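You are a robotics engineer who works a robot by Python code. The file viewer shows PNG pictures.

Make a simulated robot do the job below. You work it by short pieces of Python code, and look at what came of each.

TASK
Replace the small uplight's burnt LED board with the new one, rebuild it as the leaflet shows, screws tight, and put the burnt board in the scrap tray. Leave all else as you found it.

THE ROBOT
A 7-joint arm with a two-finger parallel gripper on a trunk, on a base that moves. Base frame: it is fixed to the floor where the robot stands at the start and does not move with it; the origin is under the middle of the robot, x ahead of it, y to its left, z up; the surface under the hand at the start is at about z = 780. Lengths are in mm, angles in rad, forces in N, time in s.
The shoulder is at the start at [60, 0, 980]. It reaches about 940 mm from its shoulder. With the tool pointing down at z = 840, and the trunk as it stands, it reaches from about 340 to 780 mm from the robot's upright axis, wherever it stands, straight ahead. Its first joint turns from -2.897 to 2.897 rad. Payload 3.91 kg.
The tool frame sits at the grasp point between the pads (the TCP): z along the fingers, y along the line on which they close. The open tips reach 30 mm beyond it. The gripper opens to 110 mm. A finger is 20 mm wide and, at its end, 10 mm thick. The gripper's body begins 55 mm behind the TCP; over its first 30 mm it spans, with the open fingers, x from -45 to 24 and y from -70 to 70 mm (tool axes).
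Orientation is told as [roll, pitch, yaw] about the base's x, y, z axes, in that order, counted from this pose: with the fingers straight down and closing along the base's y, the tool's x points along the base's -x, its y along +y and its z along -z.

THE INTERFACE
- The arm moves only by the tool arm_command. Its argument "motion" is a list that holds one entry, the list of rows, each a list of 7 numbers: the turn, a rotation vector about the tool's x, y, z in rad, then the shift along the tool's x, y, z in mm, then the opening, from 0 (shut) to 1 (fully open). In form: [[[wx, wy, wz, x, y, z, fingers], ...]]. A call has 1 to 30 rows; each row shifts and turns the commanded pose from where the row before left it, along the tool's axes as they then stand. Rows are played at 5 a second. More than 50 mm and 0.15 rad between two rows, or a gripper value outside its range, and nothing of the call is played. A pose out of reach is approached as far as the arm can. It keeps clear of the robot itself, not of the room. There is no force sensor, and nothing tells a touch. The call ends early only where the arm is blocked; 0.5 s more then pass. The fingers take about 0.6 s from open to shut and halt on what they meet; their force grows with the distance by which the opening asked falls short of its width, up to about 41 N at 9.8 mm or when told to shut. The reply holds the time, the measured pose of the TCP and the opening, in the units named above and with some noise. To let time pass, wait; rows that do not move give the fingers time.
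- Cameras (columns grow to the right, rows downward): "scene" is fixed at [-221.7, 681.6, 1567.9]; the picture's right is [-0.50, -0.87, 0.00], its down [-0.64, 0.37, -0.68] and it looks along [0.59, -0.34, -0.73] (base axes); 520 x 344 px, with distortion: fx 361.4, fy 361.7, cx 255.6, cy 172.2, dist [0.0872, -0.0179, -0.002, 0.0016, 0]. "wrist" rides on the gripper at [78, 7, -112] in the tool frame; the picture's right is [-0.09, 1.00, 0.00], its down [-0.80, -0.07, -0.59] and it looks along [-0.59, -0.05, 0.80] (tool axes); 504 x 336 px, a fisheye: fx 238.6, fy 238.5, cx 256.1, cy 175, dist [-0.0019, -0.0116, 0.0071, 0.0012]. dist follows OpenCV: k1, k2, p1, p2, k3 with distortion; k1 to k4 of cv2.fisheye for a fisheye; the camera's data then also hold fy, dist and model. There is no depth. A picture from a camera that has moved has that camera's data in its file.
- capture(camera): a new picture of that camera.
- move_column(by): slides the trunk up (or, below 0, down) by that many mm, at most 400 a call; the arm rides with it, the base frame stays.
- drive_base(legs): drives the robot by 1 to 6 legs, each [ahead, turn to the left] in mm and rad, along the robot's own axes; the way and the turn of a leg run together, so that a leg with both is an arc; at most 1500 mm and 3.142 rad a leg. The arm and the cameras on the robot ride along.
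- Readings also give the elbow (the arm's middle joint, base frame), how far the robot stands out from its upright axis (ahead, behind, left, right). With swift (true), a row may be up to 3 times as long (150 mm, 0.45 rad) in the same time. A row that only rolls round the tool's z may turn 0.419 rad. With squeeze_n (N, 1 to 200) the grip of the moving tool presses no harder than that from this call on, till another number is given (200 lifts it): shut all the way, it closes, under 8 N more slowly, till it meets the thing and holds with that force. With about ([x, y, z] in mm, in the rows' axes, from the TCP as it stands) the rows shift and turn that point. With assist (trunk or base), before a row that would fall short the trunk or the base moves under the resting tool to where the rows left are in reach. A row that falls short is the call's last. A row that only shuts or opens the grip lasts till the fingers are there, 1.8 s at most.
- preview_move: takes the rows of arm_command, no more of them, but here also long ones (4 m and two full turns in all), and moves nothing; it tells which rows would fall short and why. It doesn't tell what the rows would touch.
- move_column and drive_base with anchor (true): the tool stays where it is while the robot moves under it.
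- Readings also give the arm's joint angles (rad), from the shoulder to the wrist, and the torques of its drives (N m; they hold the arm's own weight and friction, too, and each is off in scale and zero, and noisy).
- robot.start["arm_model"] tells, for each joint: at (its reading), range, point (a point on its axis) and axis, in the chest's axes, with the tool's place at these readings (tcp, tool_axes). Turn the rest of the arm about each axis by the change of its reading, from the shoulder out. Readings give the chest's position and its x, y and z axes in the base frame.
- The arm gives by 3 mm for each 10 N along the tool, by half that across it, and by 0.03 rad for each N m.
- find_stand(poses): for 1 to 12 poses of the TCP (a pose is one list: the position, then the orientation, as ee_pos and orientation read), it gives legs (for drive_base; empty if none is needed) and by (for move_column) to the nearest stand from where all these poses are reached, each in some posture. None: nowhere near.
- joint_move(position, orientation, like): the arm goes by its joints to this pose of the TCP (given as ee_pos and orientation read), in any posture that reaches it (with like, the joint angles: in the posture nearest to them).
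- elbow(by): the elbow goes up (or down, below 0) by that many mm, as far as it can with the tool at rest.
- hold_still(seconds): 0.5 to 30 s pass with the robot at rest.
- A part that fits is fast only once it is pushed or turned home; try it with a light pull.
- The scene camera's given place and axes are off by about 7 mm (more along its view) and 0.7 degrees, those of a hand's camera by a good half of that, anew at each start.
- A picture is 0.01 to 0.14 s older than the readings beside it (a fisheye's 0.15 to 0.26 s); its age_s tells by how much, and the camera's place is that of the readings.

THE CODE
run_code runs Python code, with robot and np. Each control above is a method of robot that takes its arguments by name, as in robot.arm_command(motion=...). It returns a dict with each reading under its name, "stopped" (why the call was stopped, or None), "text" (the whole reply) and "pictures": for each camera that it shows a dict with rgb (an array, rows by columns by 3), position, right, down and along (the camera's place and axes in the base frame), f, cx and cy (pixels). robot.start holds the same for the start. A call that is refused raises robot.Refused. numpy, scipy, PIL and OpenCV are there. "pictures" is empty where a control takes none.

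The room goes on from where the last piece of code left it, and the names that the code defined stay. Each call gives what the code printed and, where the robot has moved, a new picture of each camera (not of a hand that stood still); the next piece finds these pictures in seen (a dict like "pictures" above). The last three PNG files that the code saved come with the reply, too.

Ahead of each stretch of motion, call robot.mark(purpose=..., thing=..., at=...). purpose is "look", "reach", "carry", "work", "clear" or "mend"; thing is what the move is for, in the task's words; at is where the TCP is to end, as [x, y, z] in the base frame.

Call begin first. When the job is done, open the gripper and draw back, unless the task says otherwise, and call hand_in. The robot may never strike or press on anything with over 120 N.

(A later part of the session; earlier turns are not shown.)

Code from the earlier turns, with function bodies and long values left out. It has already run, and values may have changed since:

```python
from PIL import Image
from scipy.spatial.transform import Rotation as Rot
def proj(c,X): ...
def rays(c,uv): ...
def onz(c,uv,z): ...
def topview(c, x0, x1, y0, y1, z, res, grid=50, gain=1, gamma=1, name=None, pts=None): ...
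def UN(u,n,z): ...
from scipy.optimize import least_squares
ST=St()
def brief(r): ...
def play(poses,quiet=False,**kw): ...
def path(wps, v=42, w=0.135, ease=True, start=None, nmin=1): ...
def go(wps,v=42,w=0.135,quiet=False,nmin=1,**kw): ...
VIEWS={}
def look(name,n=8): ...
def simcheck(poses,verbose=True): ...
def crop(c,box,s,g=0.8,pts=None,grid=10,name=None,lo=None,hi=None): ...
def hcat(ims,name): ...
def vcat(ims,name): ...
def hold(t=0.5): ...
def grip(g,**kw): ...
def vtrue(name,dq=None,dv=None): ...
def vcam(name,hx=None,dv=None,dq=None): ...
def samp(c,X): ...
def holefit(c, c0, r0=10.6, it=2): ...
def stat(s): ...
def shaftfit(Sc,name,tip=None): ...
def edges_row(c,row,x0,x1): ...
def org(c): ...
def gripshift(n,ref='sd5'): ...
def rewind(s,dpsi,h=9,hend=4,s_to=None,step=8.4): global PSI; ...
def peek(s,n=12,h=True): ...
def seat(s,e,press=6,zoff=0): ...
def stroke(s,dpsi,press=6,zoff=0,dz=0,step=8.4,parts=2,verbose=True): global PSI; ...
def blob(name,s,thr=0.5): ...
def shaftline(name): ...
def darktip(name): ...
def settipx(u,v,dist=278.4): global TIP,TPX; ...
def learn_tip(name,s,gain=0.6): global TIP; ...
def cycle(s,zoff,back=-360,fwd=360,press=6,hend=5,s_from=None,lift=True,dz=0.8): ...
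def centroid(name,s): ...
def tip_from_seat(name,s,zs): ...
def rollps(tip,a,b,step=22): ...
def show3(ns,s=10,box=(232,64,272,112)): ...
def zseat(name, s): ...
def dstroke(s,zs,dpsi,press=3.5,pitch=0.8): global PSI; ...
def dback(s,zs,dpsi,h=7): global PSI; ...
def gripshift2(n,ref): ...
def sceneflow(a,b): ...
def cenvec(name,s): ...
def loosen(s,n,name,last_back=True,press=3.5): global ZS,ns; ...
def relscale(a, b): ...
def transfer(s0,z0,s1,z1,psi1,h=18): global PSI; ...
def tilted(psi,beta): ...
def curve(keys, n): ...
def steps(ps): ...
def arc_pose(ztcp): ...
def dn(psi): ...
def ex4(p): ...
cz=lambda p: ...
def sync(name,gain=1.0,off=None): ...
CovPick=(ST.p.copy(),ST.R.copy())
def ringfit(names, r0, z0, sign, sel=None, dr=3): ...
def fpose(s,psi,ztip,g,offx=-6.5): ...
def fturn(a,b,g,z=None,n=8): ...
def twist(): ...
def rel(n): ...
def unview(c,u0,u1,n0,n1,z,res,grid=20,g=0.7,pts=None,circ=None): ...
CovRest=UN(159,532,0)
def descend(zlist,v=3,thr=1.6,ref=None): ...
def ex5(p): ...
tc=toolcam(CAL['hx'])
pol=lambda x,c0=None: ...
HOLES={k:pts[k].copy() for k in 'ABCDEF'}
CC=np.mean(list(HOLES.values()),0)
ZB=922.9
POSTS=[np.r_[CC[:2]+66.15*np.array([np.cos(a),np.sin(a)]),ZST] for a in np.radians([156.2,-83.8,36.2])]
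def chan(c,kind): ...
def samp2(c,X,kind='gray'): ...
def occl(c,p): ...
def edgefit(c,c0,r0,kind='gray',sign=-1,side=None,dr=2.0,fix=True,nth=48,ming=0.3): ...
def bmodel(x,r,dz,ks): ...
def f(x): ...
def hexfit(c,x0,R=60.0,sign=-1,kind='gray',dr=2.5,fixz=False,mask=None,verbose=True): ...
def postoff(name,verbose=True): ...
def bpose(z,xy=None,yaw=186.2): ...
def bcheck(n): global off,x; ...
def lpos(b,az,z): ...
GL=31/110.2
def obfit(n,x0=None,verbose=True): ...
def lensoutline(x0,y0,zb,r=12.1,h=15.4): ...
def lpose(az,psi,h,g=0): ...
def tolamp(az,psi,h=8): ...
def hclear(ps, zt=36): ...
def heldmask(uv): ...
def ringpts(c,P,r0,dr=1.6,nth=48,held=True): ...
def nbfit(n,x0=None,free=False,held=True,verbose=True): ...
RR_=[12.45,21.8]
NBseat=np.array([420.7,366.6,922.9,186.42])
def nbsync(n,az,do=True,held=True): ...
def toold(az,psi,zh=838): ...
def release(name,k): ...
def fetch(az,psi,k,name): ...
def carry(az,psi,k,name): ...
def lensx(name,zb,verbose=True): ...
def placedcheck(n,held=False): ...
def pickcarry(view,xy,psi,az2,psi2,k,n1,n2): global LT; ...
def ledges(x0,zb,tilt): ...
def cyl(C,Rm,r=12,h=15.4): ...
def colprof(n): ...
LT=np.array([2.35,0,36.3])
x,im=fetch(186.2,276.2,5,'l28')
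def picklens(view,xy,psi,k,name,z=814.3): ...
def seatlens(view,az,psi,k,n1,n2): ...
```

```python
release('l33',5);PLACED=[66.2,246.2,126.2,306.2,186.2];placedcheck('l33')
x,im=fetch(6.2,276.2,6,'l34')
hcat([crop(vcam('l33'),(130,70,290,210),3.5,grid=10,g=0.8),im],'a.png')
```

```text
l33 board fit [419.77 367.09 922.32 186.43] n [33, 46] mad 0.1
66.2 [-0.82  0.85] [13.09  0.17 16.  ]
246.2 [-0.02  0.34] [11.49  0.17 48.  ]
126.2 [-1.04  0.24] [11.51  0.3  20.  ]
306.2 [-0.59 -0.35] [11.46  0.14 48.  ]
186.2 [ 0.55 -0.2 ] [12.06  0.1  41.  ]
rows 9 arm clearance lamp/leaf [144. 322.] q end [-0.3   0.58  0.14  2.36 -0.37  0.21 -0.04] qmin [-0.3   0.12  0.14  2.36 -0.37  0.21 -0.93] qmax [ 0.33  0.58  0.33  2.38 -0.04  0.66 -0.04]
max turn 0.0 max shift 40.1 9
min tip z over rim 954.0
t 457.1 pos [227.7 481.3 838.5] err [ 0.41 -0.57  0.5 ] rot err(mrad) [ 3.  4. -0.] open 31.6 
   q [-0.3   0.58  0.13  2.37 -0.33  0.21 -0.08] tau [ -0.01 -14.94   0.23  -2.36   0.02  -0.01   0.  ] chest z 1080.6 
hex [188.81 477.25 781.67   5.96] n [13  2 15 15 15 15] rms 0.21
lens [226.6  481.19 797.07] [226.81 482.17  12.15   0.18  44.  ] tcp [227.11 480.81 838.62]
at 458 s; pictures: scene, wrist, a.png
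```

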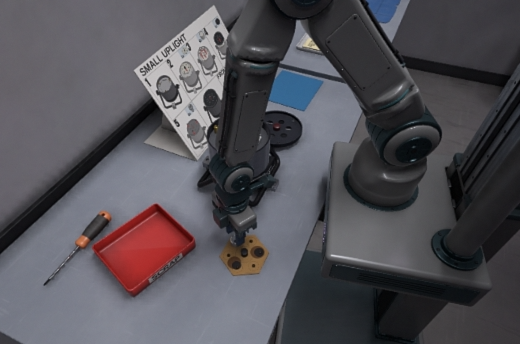

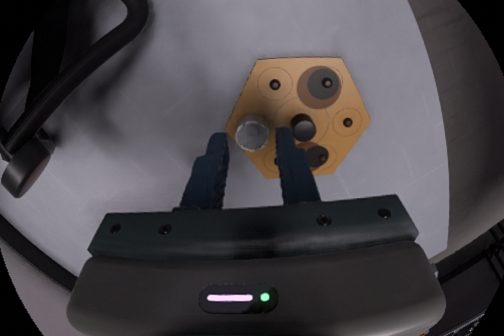

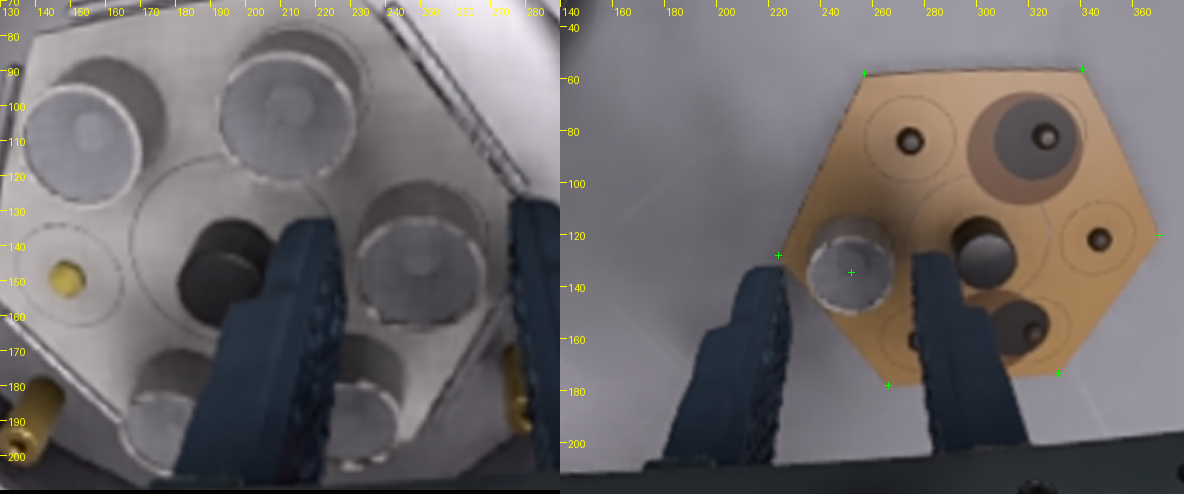

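```python
pickcarry('l34',[226.75,481.7],276.2,6.2,276.2,6,'l35','l36')
placedcheck('l36',True);print(postoff('l36'))
```

```text
t 460.1 pos [227.9 482.5 815.3] err [1.15 0.8  0.3 ] rot err(mrad) [4. 3. 2.] open 22.3 
   q [-0.34  0.65  0.09  2.36 -0.34  0.15 -0.07] tau [  0.06 -15.01   0.29  -2.28   0.07   0.09   0.  ] chest z 1080.6 
hex [189.4  477.76 781.21   5.95] n [ 9  4 15 15 15 12] rms 0.12
board below tcp 33.67937346954693
l35 x from rim 1.18 from foot 1.62
rows 11 arm clearance lamp/leaf [137. 256.] q end [ 0.45  0.34  0.21  2.18 -0.12  0.63 -0.98] qmin [-0.32  0.17  0.12  2.16 -0.33  0.21 -0.99] qmax [ 0.46  0.58  0.36  2.37 -0.08  0.72 -0.08]
max turn 0.0 max shift 39.9 11
min tip z over rim 956.9
t 462.9 pos [458.4 375.1 962.6] err [0.07 3.06 0.52] rot err(mrad) [3. 3. 2.] open 22.3 
   q [ 0.42  0.34  0.18  2.17 -0.1   0.64 -1.  ] tau [  0.21 -12.85   0.27  -5.68   0.1    0.17  -0.01] chest z 1080.6 
l36 board fit [420.21 366.95 923.6  186.41] n [38, 10] mad 0.07
lens - target [0.12 2.07 5.84]
l36 x from rim 0.82 from foot 0.56
LT [ 0.69  0.   32.68]
l36 board fit [420.21 366.95 923.6  186.41] n [38, 10] mad 0.07
246.2 [1.02 0.58] [11.46  0.11 48.  ]
126.2 [ 0.03 -0.1 ] [12.24  0.15 46.  ]
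306.2 [ 0.14 -0.33] [11.42  0.15 48.  ]
186.2 [ 0.44 -0.03] [12.13  0.22 48.  ]
post [359.72 393.84   2.09   0.15  24.  ]
post [426.94 301.39   2.43   0.12  24.  ]
[-0.68  0.65]
at 463 s; pictures: scene, wrist, a.png
```

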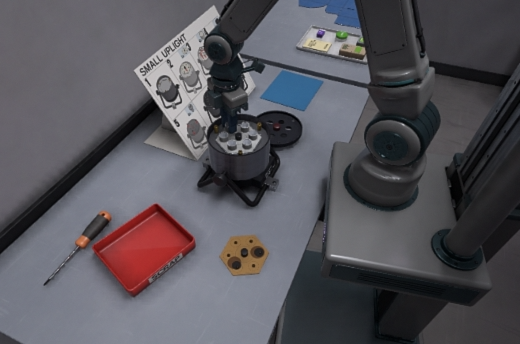

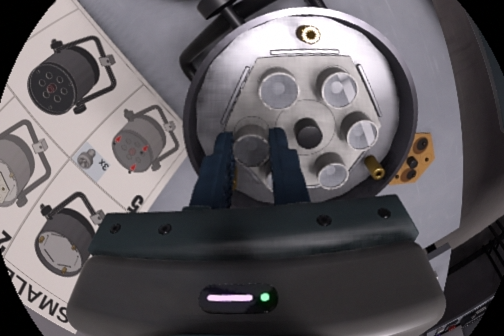

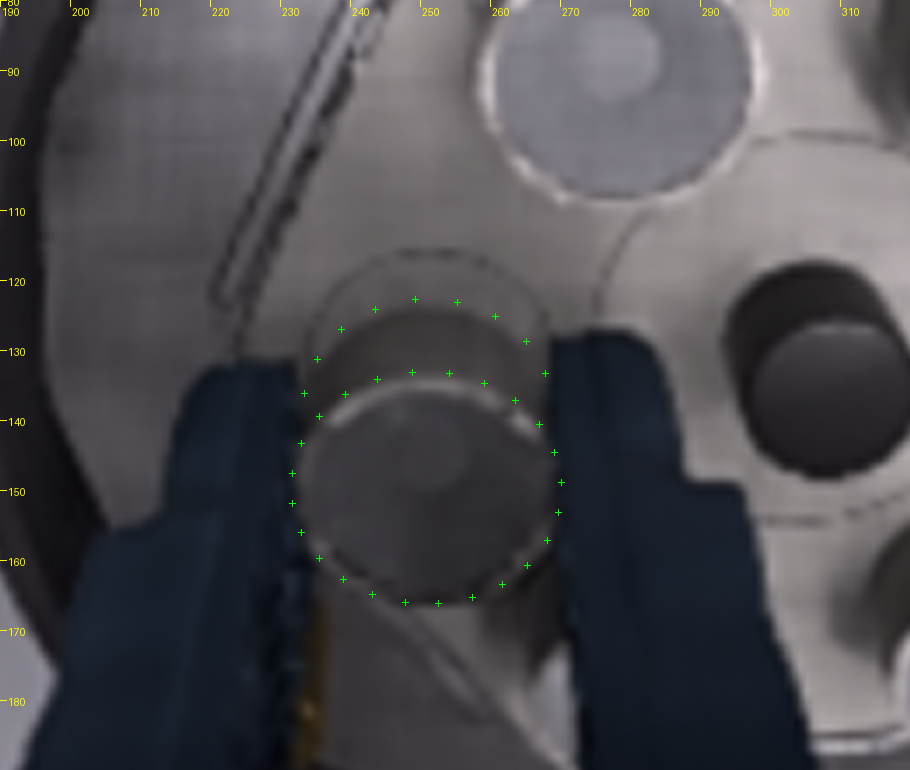

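```python
nbfit0=nbfit
def postuv(c):
    out=[]
    for i,P in enumerate(POSTS):
        if occl(c,proj(c,P))[0]: continue
        r=edgefit(c,P,2.5,'gray',1,dr=1.4,fix=False,nth=24)
        if r is not None and r[3]<0.3 and abs(r[2]-2.5)<0.7: out.append((i,proj(c,np.r_[r[:2],P[2]])[0]))
    return out
def nbfit(n,x0=None,free=False,held=True,verbose=True):
    c=vcam(n);x=nbfit0(n,held=held,verbose=False);pu=postuv(c);uv=ringpts(c,x[:3],RR_[1],nth=72,held=held)
    def f(y):
        P=onz(c,uv,y[2]);res=list(np.linalg.norm((P-y[:3])[:,:2],axis=1)-RR_[1]);Rz=Rot.from_euler('z',y[3]-NBseat[3],degrees=True).as_matrix()
        for i,u_ in pu:
            Q=y[:3]+Rz@(np.array(POSTS[i])-NBseat[:3]);res+=list((onz(c,u_,Q[2])-Q)[:2]*1.5)
        return np.r_[res,(y[3]-NBseat[3])/2,(y[2]-NBseat[2])/8]
    s=least_squares(f,x,loss='soft_l1',f_scale=0.2)
    if verbose: print(n,'fit',s.x,'ring only',x,len(uv),len(pu))
    return s.x
for n in ('l32','l36'): nbfit(n)
seatlens('l36',6.2,276.2,6,'l37','l38')
```

```text
l32 fit [420.32 367.7  923.14 186.33] ring only [420.25 367.73 923.14 186.45] 37 2
l36 fit [420.01 367.15 922.96 186.28] ring only [420.21 366.95 923.6  186.41] 39 2
l36 fit [420.01 367.15 922.96 186.28] ring only [420.21 366.95 923.6  186.41] 39 2
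lens - target [0.25 2.45 6.48]
l37 fit [420.51 367.09 923.67 186.3 ] ring only [420.57 367.05 923.82 186.42] 38 2
lens - target [-0.2  -0.09  3.94]
dtau [-0.09  2.67 -0.22  1.57 -0.02 -0.14  0.03]
l38 fit [420.17 366.44 923.12 186.33] ring only [420.36 366.25 923.59 186.42] 40 2
lens - target [-0.05  0.09  0.32]
l38 x from rim 0.80 from foot 0.52
at 466 s; pictures: scene, wrist, a.png
```

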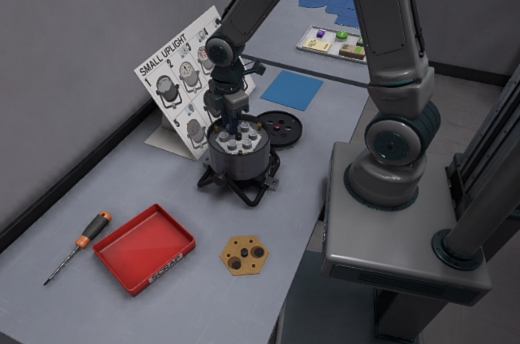

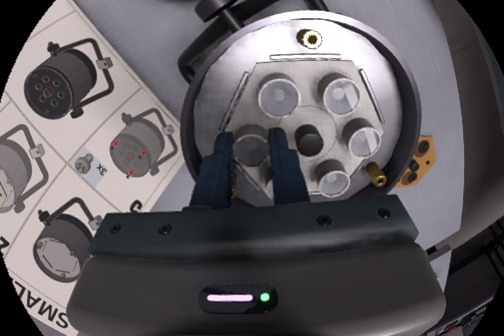

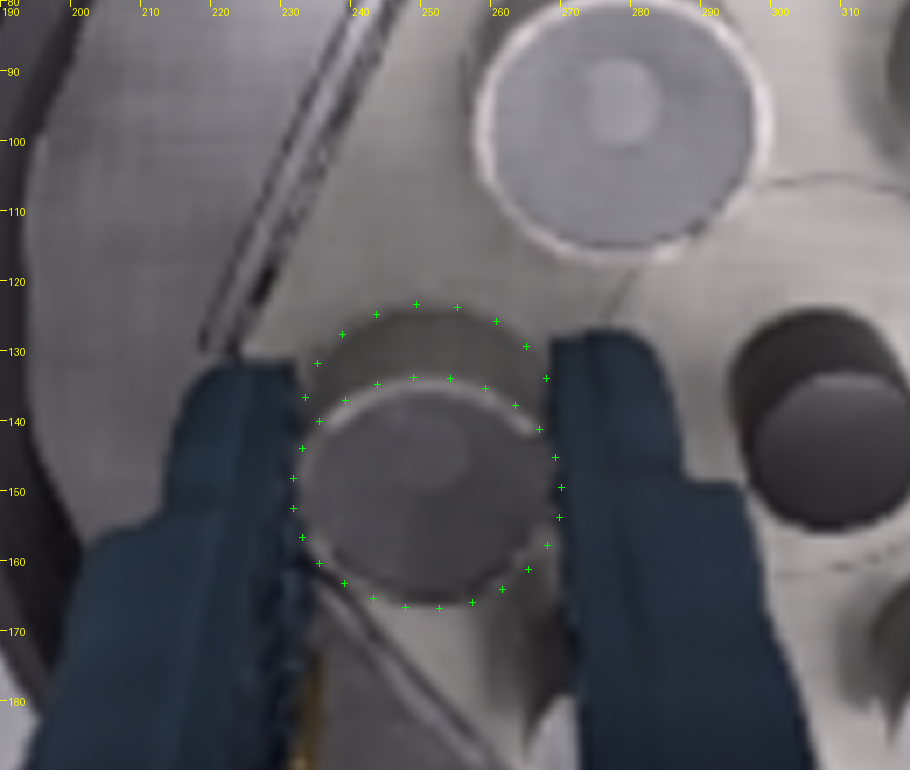

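```python
release('l39',6);PLACED=[66.2,246.2,126.2,306.2,186.2,6.2]
print(CovRest,CovPick)
robot.mark(purpose='reach',thing='front cover',at=[527.4,175.9,829])
p0=ST.p.copy()
go([(p0+[0,0,25],None,GL),([452,352,1005],dn(262),0.33)],v=40,quiet=True);hold();look('l40')
placedcheck('l40')
crop(vcam('l40'),(140,0,400,210),4,name='a.png',grid=20,g=0.8)
hcat([crop(vcam(n),(130,20,380,220),2.4,grid=20,g=0.6) for n in ('c11','c9')],'b.png')
```

```text
[526.01 177.75   0.  ] (array([420.7 , 366.45, 975.5 ]), array([[-0.91,  0.41, -0.  ],
       [ 0.41,  0.91,  0.  ],
       [ 0.  ,  0.  , -1.  ]]))
l40 fit [420.41 366.72 922.88 186.38] ring only [420.44 366.49 923.52 186.42] 37 2
66.2 [0.04 0.31] [12.31  0.13 19.  ]
246.2 [0.99 0.27] [11.47  0.17 48.  ]
126.2 [0.2  0.14] [12.47  0.19 25.  ]
306.2 [ 0.09 -0.57] [11.41  0.24 47.  ]
186.2 [ 0.98 -0.74] [11.51  0.19 48.  ]
6.2 [-0.08 -0.63] [11.44  0.23 46.  ]
at 469 s; pictures: scene, wrist, a.png, b.png
```

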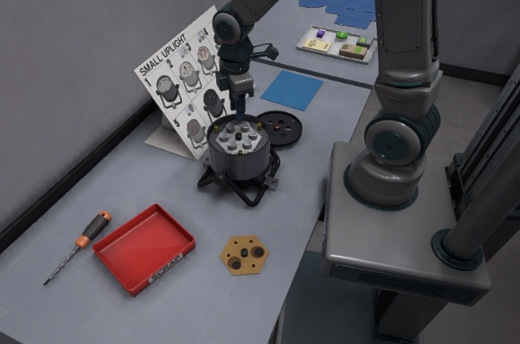

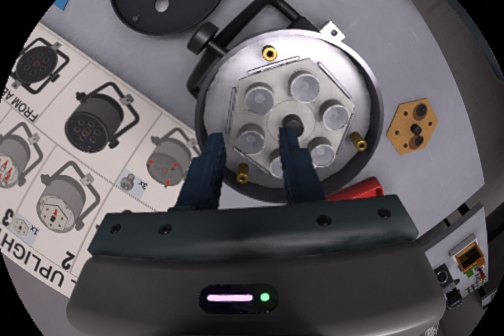

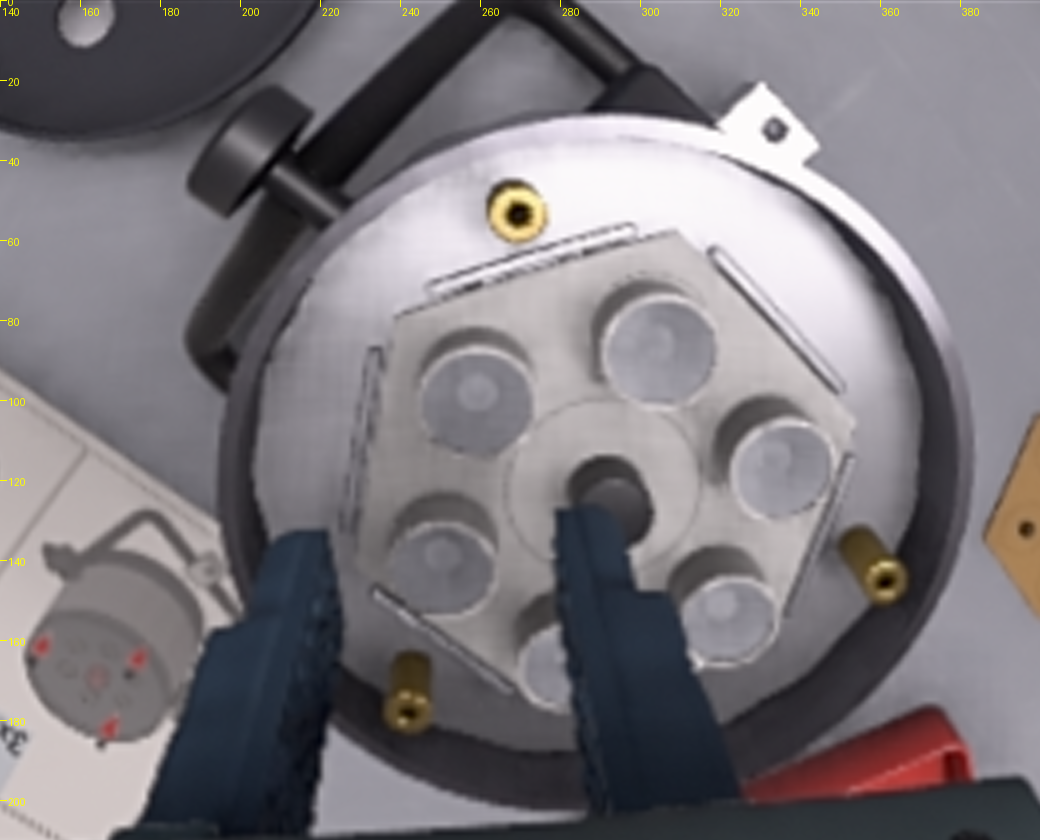

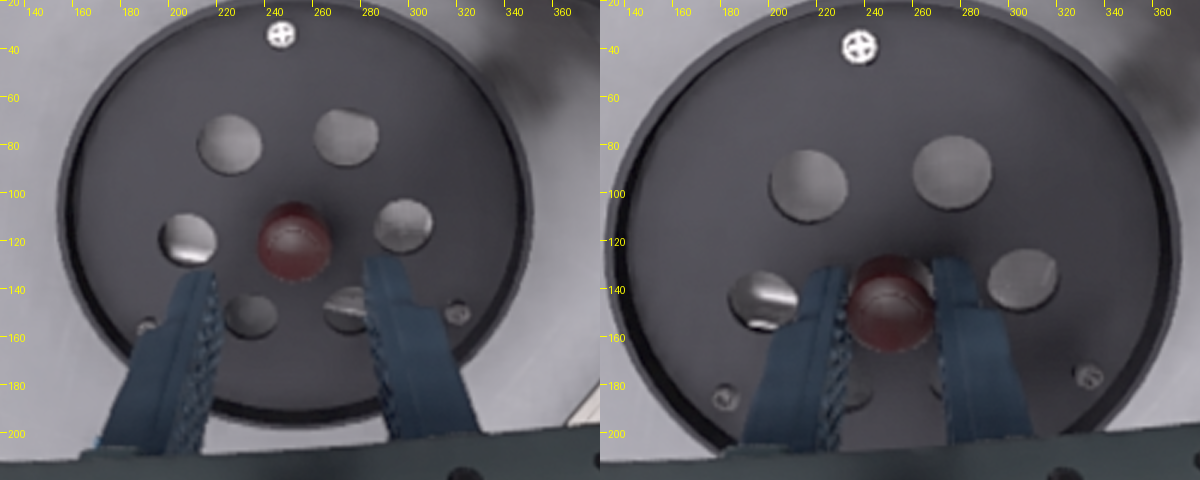

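```python
ps=path([([500,255,985],dn(215),0.35),([525,185,920],dn(172),0.36),([527.4,175.9,868],dn(156),0.36)],v=40)
simcheck(ps);steps(ps)
play(ps);hold();look('k1',16)
crop(vcam('k1'),(140,0,370,210),4.4,name='a.png',grid=20,g=0.6)
print(HOLES)
```

```text
rows 15 arm clearance lamp/leaf [129. 258.] q end [ 0.59  0.57 -0.24  2.2   0.33  0.4   0.18] qmin [ 0.44  0.21 -0.24  2.19 -0.04  0.4  -0.79] qmax [0.59 0.57 0.12 2.2  0.33 0.74 0.18]
max turn 0.132 max shift 26.4 15
t 472.1 pos [529.3 174.7 866.6] err [ 1.9 -1.2 -1.4] rot err(mrad) [-2.  2.  1.] open 39.8 
   q [ 0.58  0.57 -0.25  2.2   0.33  0.41  0.18] tau [ -0.03 -15.67  -0.94  -3.78   0.07  -0.02   0.06] chest z 1080.6 
{'A': array([458.48, 370.48, 941.94]), 'B': array([443.01, 335.78, 941.94]), 'C': array([405.28, 331.81, 941.95]), 'D': array([382.94, 362.52, 941.94]), 'E': array([398.36, 397.2 , 941.94]), 'F': array([436.12, 401.21, 941.91])}
at 473 s; pictures: scene, wrist, a.png
```

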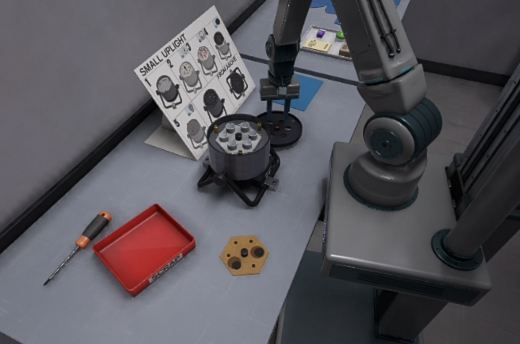

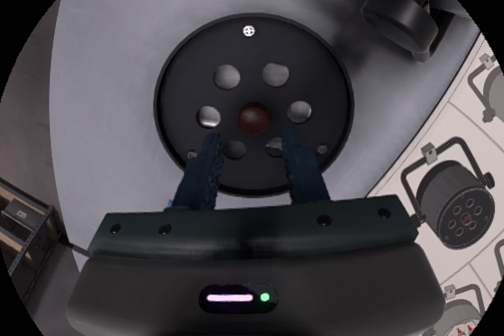

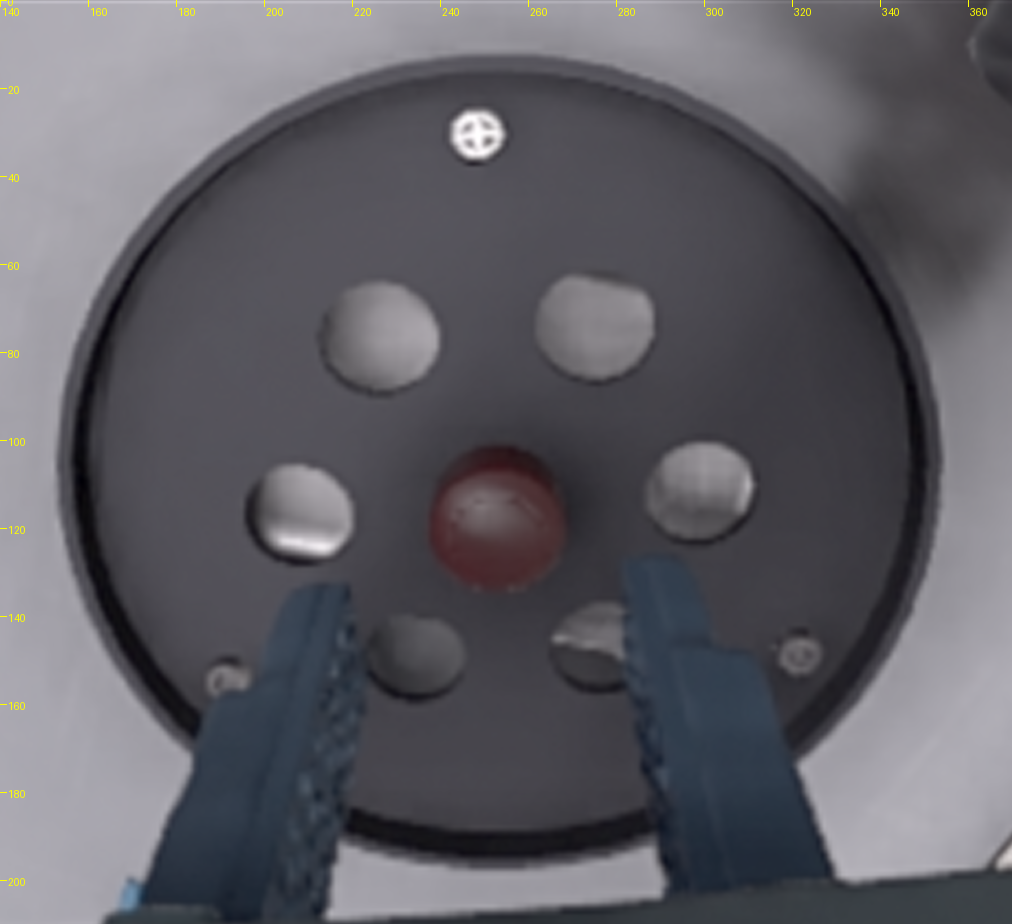

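```python
def coverfit(n,x0,keys=range(6),verbose=True,rim=True,c=None):
    c=c or vcam(n);x=np.array(x0,float);obs=[]
    for k in keys:
        P=lpos(x,6.2+60*k,x[2]);r=holefit(c,P,10.3)
        if r is not None and r[1]<0.45 and abs(r[0][2]-10.35)<0.7: obs.append((k,proj(c,np.r_[r[0][:2],x[2]])[0]))
        if verbose: print(k,None if r is None else (np.round(r[0]-np.r_[P[:2],0],2),round(r[1],2)))
    def f(y): return np.r_[np.concatenate([(onz(c,uv,y[2])-lpos(y,6.2+60*k,y[2]))[:2] for k,uv in obs]),(y[2]-x0[2])/10]
    s=least_squares(f,x,loss='soft_l1',f_scale=0.2)
    if verbose: print('cover',s.x,np.round(s.fun,2))
    return s.x
xk=coverfit('k1',[527.4,175.9,795.5,6.2]);xk=coverfit('k1',xk)
c=vcam('k1');print(vtrue('k1')[0])
uv=np.array([(477,134),(228,679),(799,655)])/4.4+[140,0]
for u_,a in zip(uv,(156.2,276.2,36.2)):
    aa=np.radians(a+xk[3]-6.2);P=onz(c,u_,xk[2]+5);d=(P-xk[:3])[:2]-66.15*np.array([np.cos(aa),np.sin(aa)]);print(a,P,d)
print('knob',onz(c,np.array([497,526])/4.4+[140,0],xk[2]+15))
print(edgefit(c,np.r_[xk[:2],xk[2]+9],82,'gray',1,dr=3,fix=False))
```

```text
0 (array([-0.83,  0.18, 10.04]), np.float64(0.26))
1 (array([ 0.34,  0.88, 10.35]), np.float64(0.07))
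2 (array([ 0.34,  1.99, 10.4 ]), np.float64(0.16))
3 (array([-0.67,  2.86, 10.22]), np.float64(0.11))
4 (array([-1.51,  2.56,  9.96]), np.float64(0.28))
5 (array([-1.74,  0.88, 10.03]), np.float64(0.16))
cover [527.07 177.24 794.48   4.35] [-0.05 -0.12  0.    0.05 -0.1  -0.09 -0.08  0.08  0.2   0.32  0.07 -0.13 -0.1 ]
0 (array([-0.07, -0.16, 10.07]), np.float64(0.29))
1 (array([-0.01,  0.03, 10.41]), np.float64(0.09))
2 (array([-0.09, -0.1 , 10.46]), np.float64(0.15))
3 (array([-0.08,  0.1 , 10.27]), np.float64(0.13))
4 (array([ 0.09,  0.26, 10.11]), np.float64(0.22))
5 (array([ 0.05, -0.14, 10.09]), np.float64(0.14))
cover [527.07 177.22 794.42   4.31] [-0.04 -0.12 -0.    0.06 -0.09 -0.09 -0.07  0.08  0.12  0.25  0.1  -0.12 -0.01]
[529.54 174.56 866.99]
156.2 [465.57 207.35 799.42] [-1.89  1.46]
276.2 [531.39 111.52 799.42] [-0.66  0.26]
36.2 [582.55 215.76 799.42] [0.85 1.25]
knob [525.74 177.7  809.42]
[527.6  176.81  82.65   0.09  39.  ]
at 473 s; pictures: none, as the robot has not moved
```

```python
names=['c1','c2','c3','c4','c5','c6','c7','c8','c9','c10']
for n in names: print(n,vtrue(n)[0],VIEWS[n]['r']['clock'],VIEWS[n]['r']['opening'])
hcat([crop(vcam(n),(222,22,266,62),3.2,grid=0,g=0.5) for n in names],'a.png')
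hcat([crop(vcam(n),(312,155,356,195),3.2,grid=0,g=0.5) for n in names],'b.png')
hcat([crop(vcam(n),(160,165,204,205),3.2,grid=0,g=0.5) for n in names],'c.png')
vcat([Image.open(f) for f in ('a.png','b.png','c.png')],'d.png')
import os
for f in ('a.png','b.png','c.png'): os.remove(f)
```

```text
c1 [ 420.66  364.32 1018.02] 311.9 47.1
c2 [420.84 366.48 975.25] 313.7 39.6
c3 [420.9  366.48 975.21] 314.7 22.7
c4 [420.34 366.22 982.08] 316.8 22.9
c5 [ 419.01  367.49 1003.59] 320.6 33.4
c6 [419.78 367.77 975.99] 344.8 41.8
c7 [421.69 365.8  974.8 ] 346.2 22.9
c8 [422.53 365.51 985.17] 348.1 22.9
c9 [525.95 176.72 836.73] 352.3 22.9
c10 [526.52 176.46 829.82] 353.4 22.9
at 473 s; pictures: d.png
```

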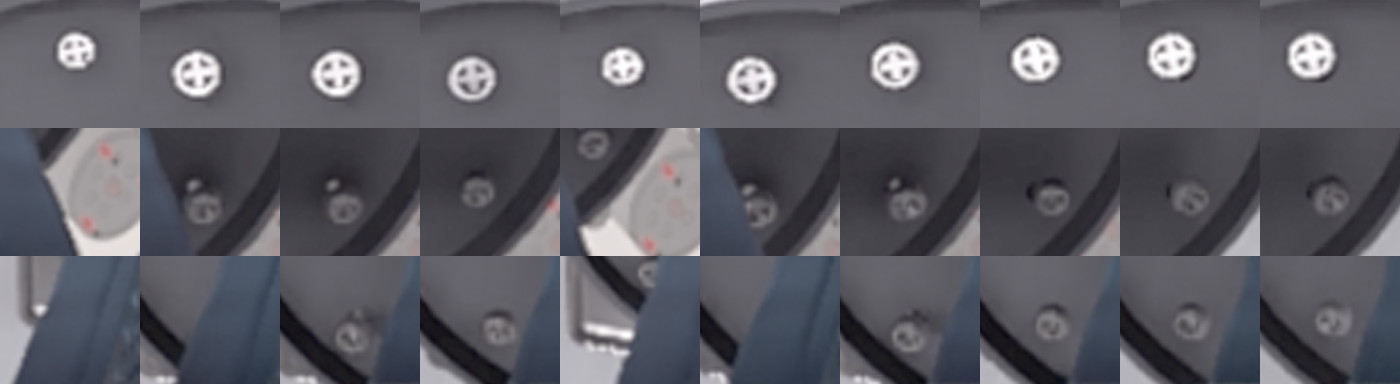

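```python
sync('k1',gain=0.8)
go([([527.0,177.25,842],dn(154.3),0.36),([527.0,177.25,828.2],dn(154.3),0.36)],v=18,quiet=True);hold();look('k2');brief(ST.r)
x2=coverfit('k2',xk,keys=(1,2,3,4),verbose=True);p,R=vtrue('k2');print('cover in tool',R.T@(x2[:3]-p))
crop(vcam('k2'),(130,0,380,220),4,name='a.png',grid=20,g=0.6)
```

```text
t 474.2 pos [525.1 177.9 830.3] err [-1.9   0.65  2.1 ] rot err(mrad) [-3.  1.  2.] open 39.8 
   q [ 0.62  0.66 -0.19  2.2   0.38  0.31  0.17] tau [  0.12 -16.75  -1.14  -3.25   0.     0.09  -0.02] chest z 1080.6 
1 (array([-0.05,  1.1 ,  9.57]), np.float64(0.45))
2 (array([-0.05, -0.13, 10.48]), np.float64(0.1))
3 (array([-0.31, -0.4 , 10.43]), np.float64(0.07))
4 (array([ 1.4 ,  1.1 , 10.33]), np.float64(1.1))
cover [526.58 177.07 795.48   4.14] [ 0.02  0.03 -0.02 -0.03  0.11]
cover in tool [-1.85 -0.46 33.51]
at 474 s; pictures: scene, wrist, a.png
```

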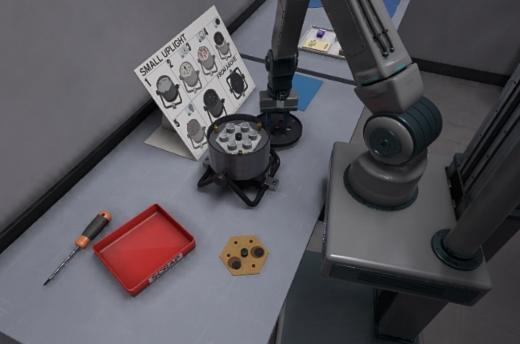

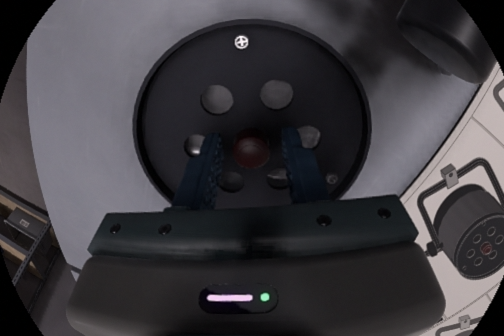

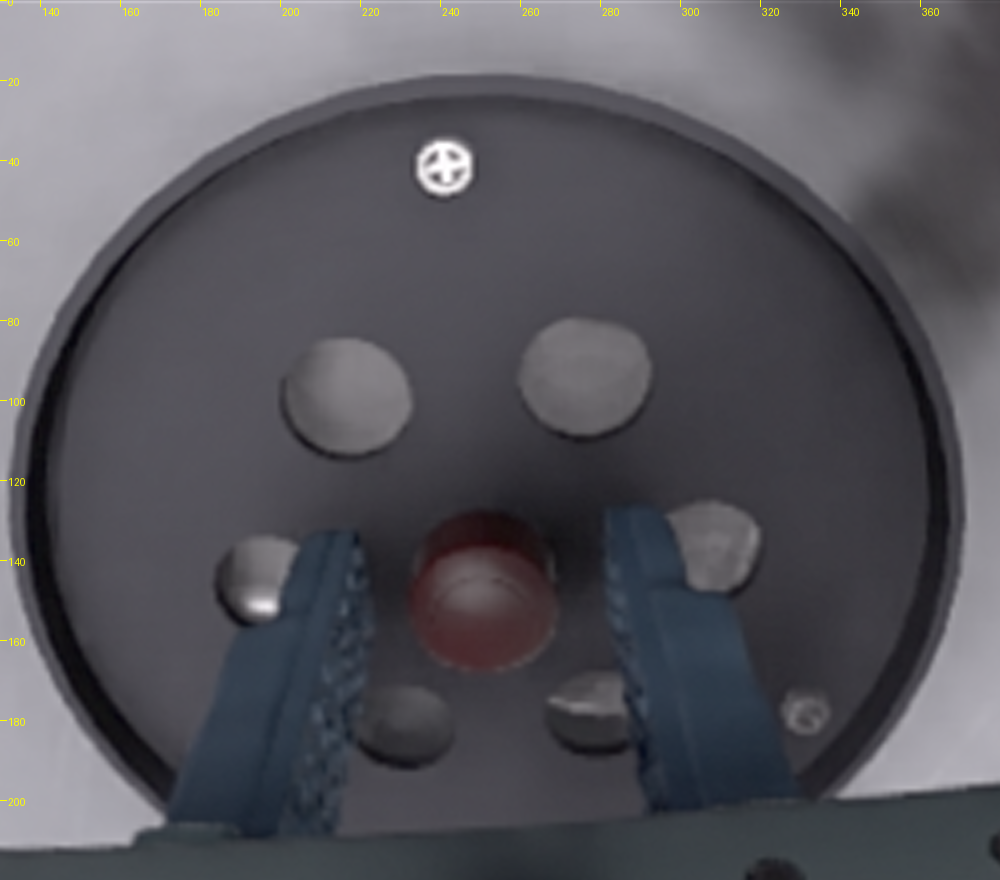

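```python
play([(ST.p+ST.R@np.array([-1.3,-0.3,0.6]),ST.R,0.3),(ST.p+ST.R@np.array([-1.3,-0.3,0.6]),ST.R,0.0)],squeeze_n=200,quiet=True);hold();look('k3');brief(ST.r)
robot.mark(purpose='carry',thing='front cover',at=[420.7,366.5,975.3])
p0=ST.p.copy()
ps=path([(p0+[0,0,40],None,0),(p0+[0,0,120],None,0),([505,215,1000],dn(155),0),([440,332,1010],dn(156),0),([420.7,366.5,992],dn(156.2),0)],v=26)
simcheck(ps);steps(ps)
P=np.array([p for p,R,g in ps]);print(np.c_[np.linalg.norm(P[:,:2]-CC[:2],axis=1),P[:,2]-33.3-3.3-6].round())
kn=UN(66,555,865);print('knob dist',np.linalg.norm(P[:4,:2]-kn[:2],axis=1))
crop(vcam('k3'),(130,0,380,220),4,name='a.png',grid=20,g=0.6)
```

```text
t 475.4 pos [525.7 177.4 828.5] err [-2.34  0.98  0.9 ] rot err(mrad) [-3.  1.  2.] open 22.7 
   q [ 0.63  0.66 -0.19  2.2   0.38  0.31  0.16] tau [ -0.08 -16.68  -1.33  -3.26   0.02   0.17   0.05] chest z 1080.6 
rows 16 arm clearance lamp/leaf [123. 244.] q end [-0.01  0.21 -0.25  2.26  0.08  0.68  0.97] qmin [-0.01  0.17 -0.4   2.17  0.07  0.34  0.17] qmax [ 0.62  0.64 -0.21  2.26  0.37  0.73  0.97]
max turn 0.004 max shift 24.7 16
[[218. 799.]
 [218. 823.]
 [218. 848.]
 [218. 873.]
 [218. 898.]
 [214. 921.]
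 [199. 941.]
 [179. 956.]
 [155. 960.]
 [130. 963.]
 [106. 965.]
 [ 81. 966.]
 [ 56. 967.]
 [ 31. 966.]
 [  9. 955.]
 [  0. 949.]]
knob dist [97.79 97.79 97.79 97.79]
at 475 s; pictures: scene, wrist, a.png
```

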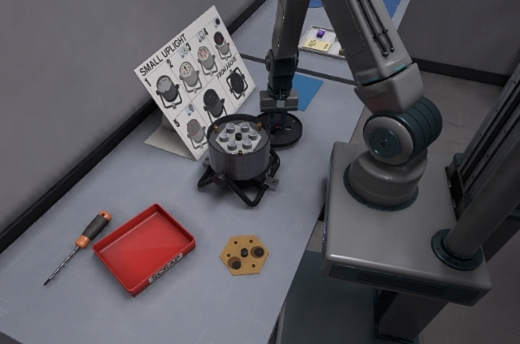

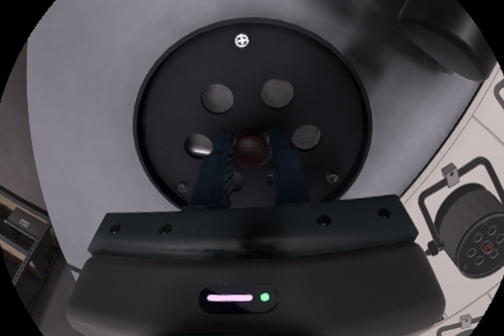

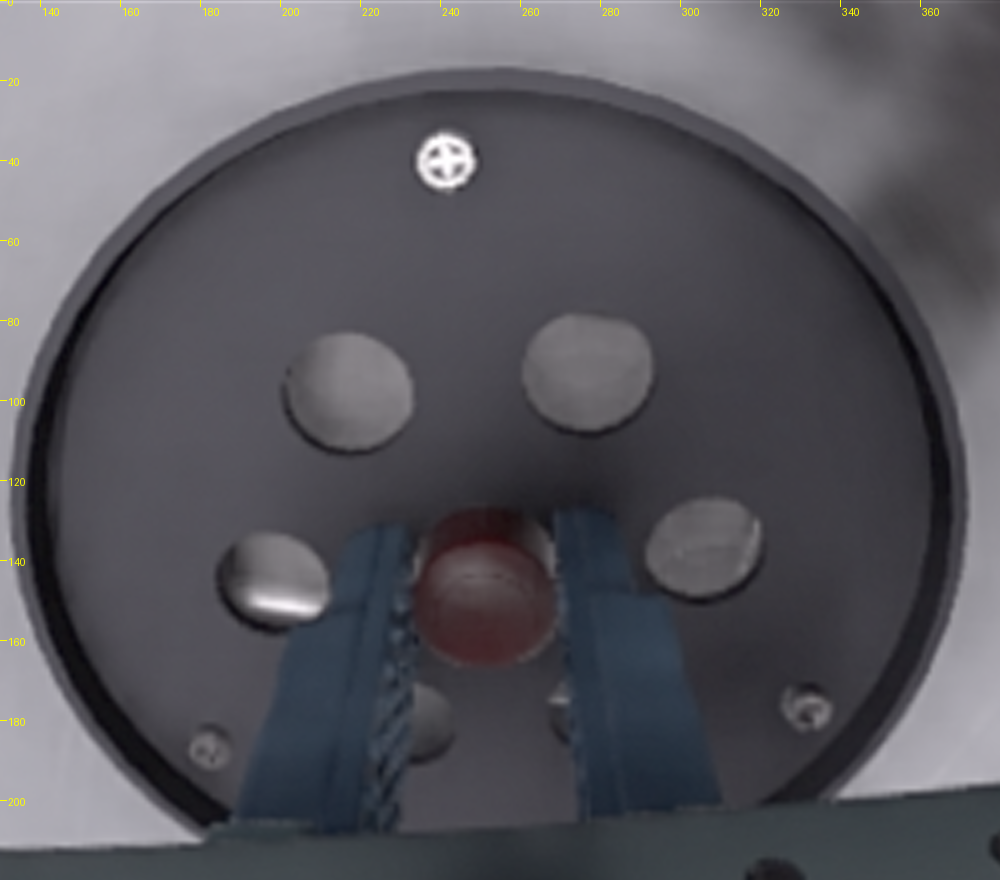

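```python
play(ps);hold();look('k4',16)
c=vcam('k4');p,R=vtrue('k4');print(p)
crop(c,(120,0,390,230),3.8,name='a.png',grid=20,g=0.6)
```

```text
t 479.1 pos [418.2 367.9 992.6] err [-2.5  1.4  0.6] rot err(mrad) [-6.  2.  1.] open 22.7 
   q [-0.01  0.2  -0.25  2.26  0.07  0.69  0.98] tau [ -0.13 -12.08  -0.36  -5.71   0.09   0.11   0.03] chest z 1080.6 
[418.   366.77 992.75]
at 480 s; pictures: scene, wrist, a.png
```

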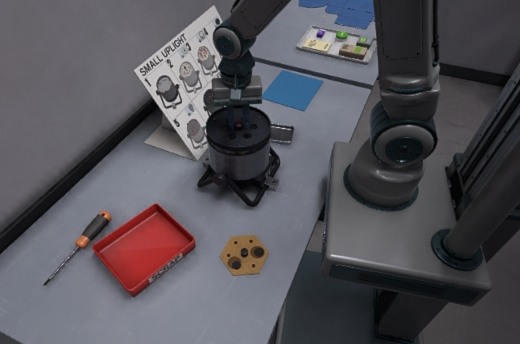

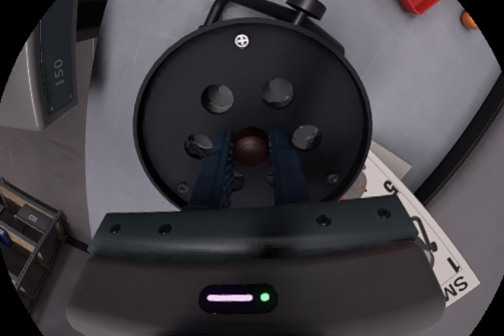

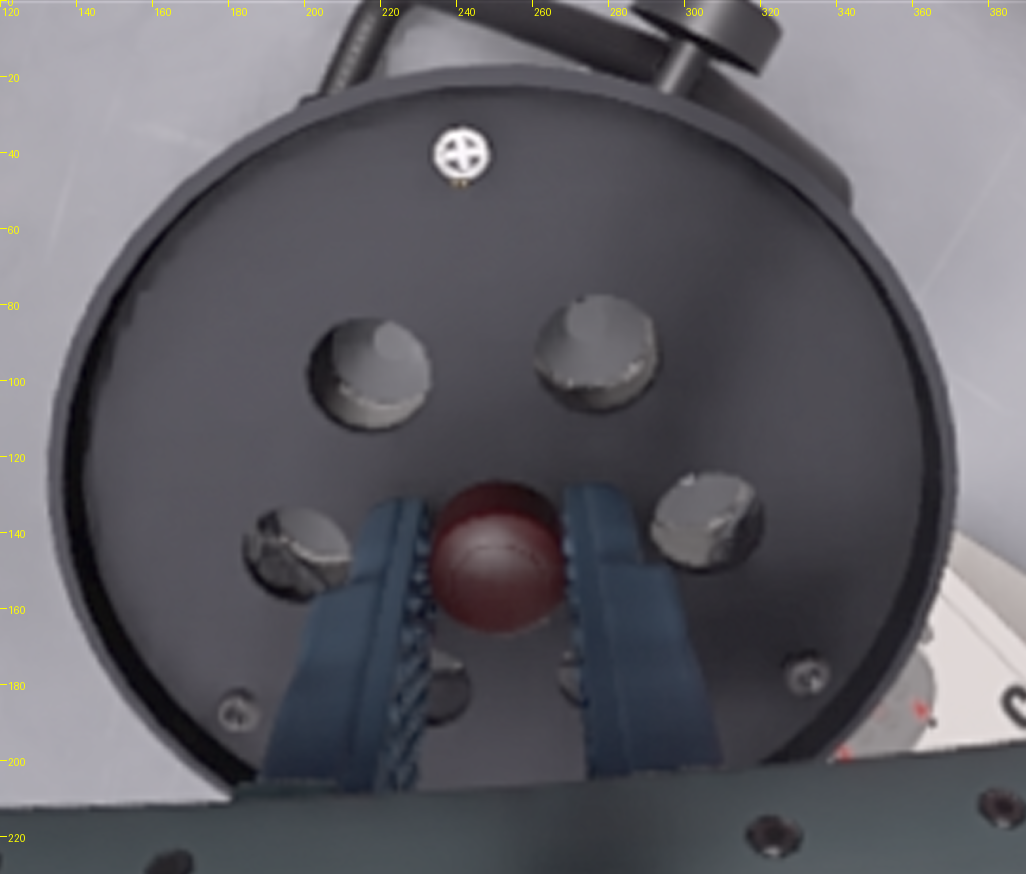

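```python
def darkring(c,P,r0,dr=1.2):
    return edgefit(c,P,r0,'gray',0,dr=dr,fix=False,nth=32,ming=0.08)
for n in ('c3','k3'):
    p,R=vtrue(n);x0=np.r_[p[:2],p[2]-33.2,6.2 if n=='c3' else 4.2];x_=coverfit(n,x0,keys=(1,2,3,4),verbose=False);x_=coverfit(n,x_,keys=(1,2,3,4),verbose=False)
    print(n,x_,'in tool',R.T@(x_[:3]-p),(x_[3]+150-np.degrees(np.arctan2(R[1,0],R[0,0]))), 'rim',edgefit(vcam(n),np.r_[x_[:2],x_[2]+9],82.6,'gray',1,dr=2,fix=False))
ims=[]
for n in ('c3','k3','k4'):
    ims.append(hcat([crop(vcam(n),b,10,grid=5,g=0.45) for b in [(228,28,256,56),(169,176,197,204),(319,166,347,194)]],'t.png') or Image.open('t.png').copy())
vcat([i if isinstance(i,Image.Image) else Image.open('t.png') for i in ims],'a.png');os.remove('t.png')
```

```text
c3 [421.43 366.17 942.51   5.9 ] in tool [-0.69  0.02 32.7 ] 0.15468295842137536 rim [422.17 365.87  82.83   0.06  30.  ]
k3 [526.91 176.45 794.92   4.16] in tool [-1.15  0.06 33.48] -0.19217855626615687 rim [527.68 176.03  83.03   0.04  34.  ]
at 480 s; pictures: a.png
```

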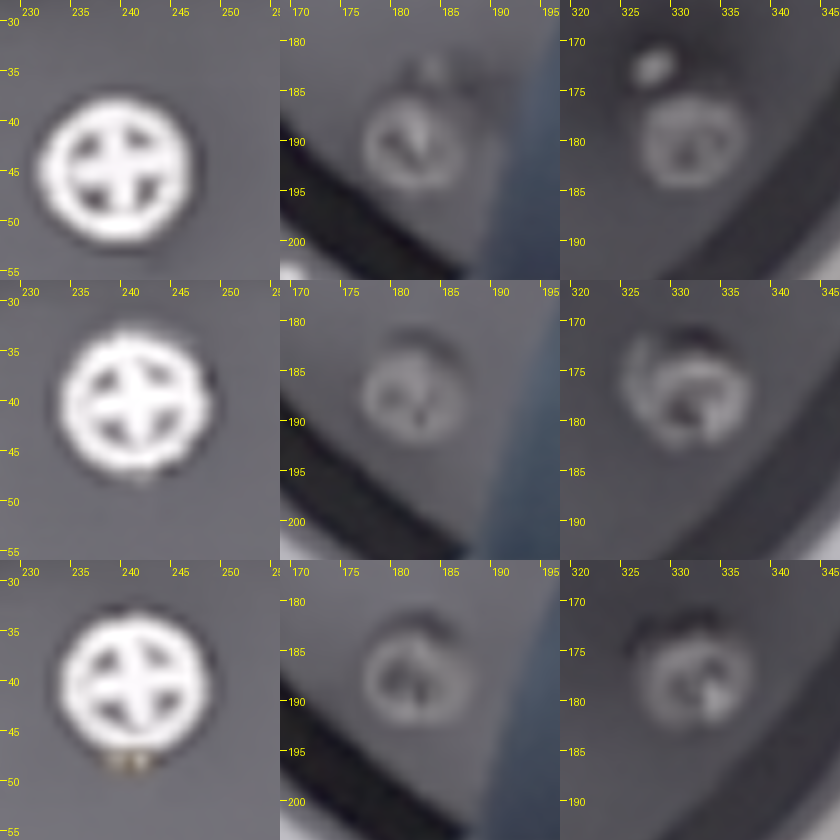

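```python
def toolz(uv,z):
    v=rays(tc,uv);t=(z-tc['position'][2])/v[:,2];return (tc['position']+v*t[:,None])
A=toolz([(239.5,44.9),(182.5,190.3),(332.3,180.0)],23.5);B=toolz([(241.4,40.3),(182.5,188.0),(332.5,178.4)],28.5)
print(A,A.mean(0),np.linalg.norm((A-A.mean(0))[:,:2],axis=1));print(B,B.mean(0),np.linalg.norm((B-B.mean(0))[:,:2],axis=1));print('diff',B-A)
p3,R3=vtrue('c3');print('c3 screws world - posts',(p3+A@R3.T)[:,:2]-np.array(POSTS)[:,:2])
LOFF={66.2:(0.3,0.2),126.2:(0.15,-0.05),186.2:(0.5,-0.2),246.2:(0.5,0.3),306.2:(0,-0.2),6.2:(0,0)}
th=np.linspace(0,2*np.pi,24,endpoint=False)
def lensrims(r=11.5): return np.concatenate([lpos(NBseat,a,ZB+15.2)+np.r_[LOFF[a],0]+np.c_[r*np.cos(th),r*np.sin(th),0*th] for a in LOFF])
c=vcam('k4');crop(c,(175,70,330,165),6.5,name='a.png',grid=10,g=0.5,pts=proj(c,lensrims()))
```

```text
[[ 65.36  -0.24  23.5 ]
 [-32.14 -55.9   23.5 ]
 [-32.53  57.27  23.5 ]] [ 0.23  0.38 23.5 ] [65.13 64.92 65.65]
[[ 67.54   0.77  28.5 ]
 [-33.86 -57.62  28.5 ]
 [-35.02  59.06  28.5 ]] [-0.45  0.74 28.5 ] [67.99 67.24 67.8 ]
diff [[ 2.18  1.01  5.  ]
 [-1.72 -1.72  5.  ]
 [-2.49  1.79  5.  ]]
c3 screws world - posts [[ 0.95 -0.11]
 [-0.69  1.55]
 [-0.08 -0.26]]
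at 480 s; pictures: a.png
```

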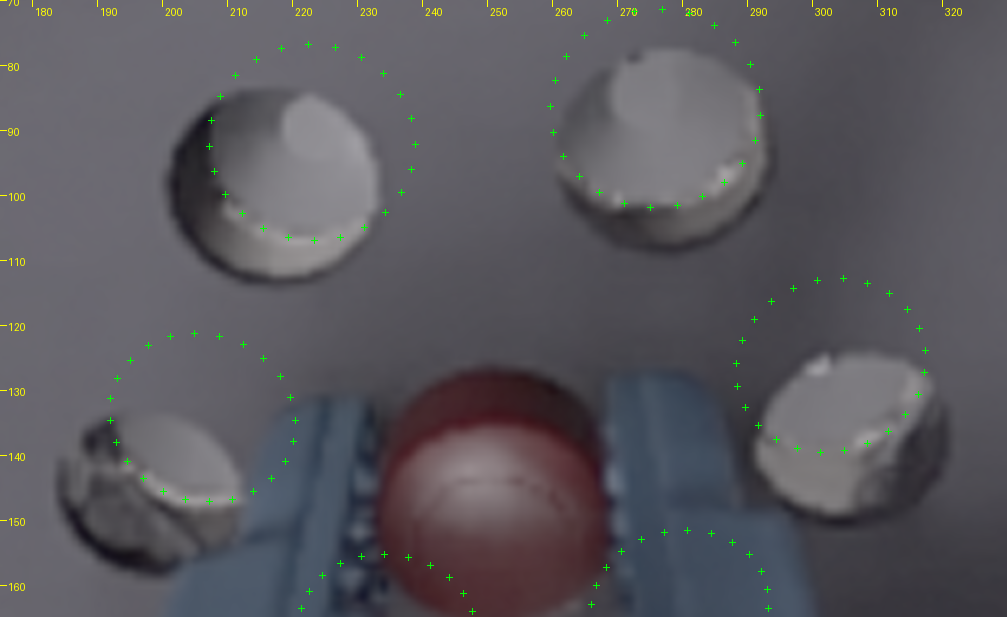

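```python
ims=[]
for n in ('l24','l30','e1'):
    c=vcam(n);print(n,proj(c,xk[:3]))
ims=[topview(vcam(n),440,615,90,265,xk[2],0.35,grid=0,gamma=0.55,pts=[xk[:2]+66.15*np.array([np.cos(a),np.sin(a)]) for a in np.radians(np.array([156.2,276.2,36.2])-1.9)]) for n in ('l24','k1')]
hcat(ims,'a.png')
crop(vcam('l24'),(65,25,180,145),8,name='b.png',grid=10,g=0.5)
```

```text
l24 [[116.94  87.77]]
l30 [[131.34 -50.13]]
e1 [[142.69 143.85]]
at 480 s; pictures: a.png, b.png
```

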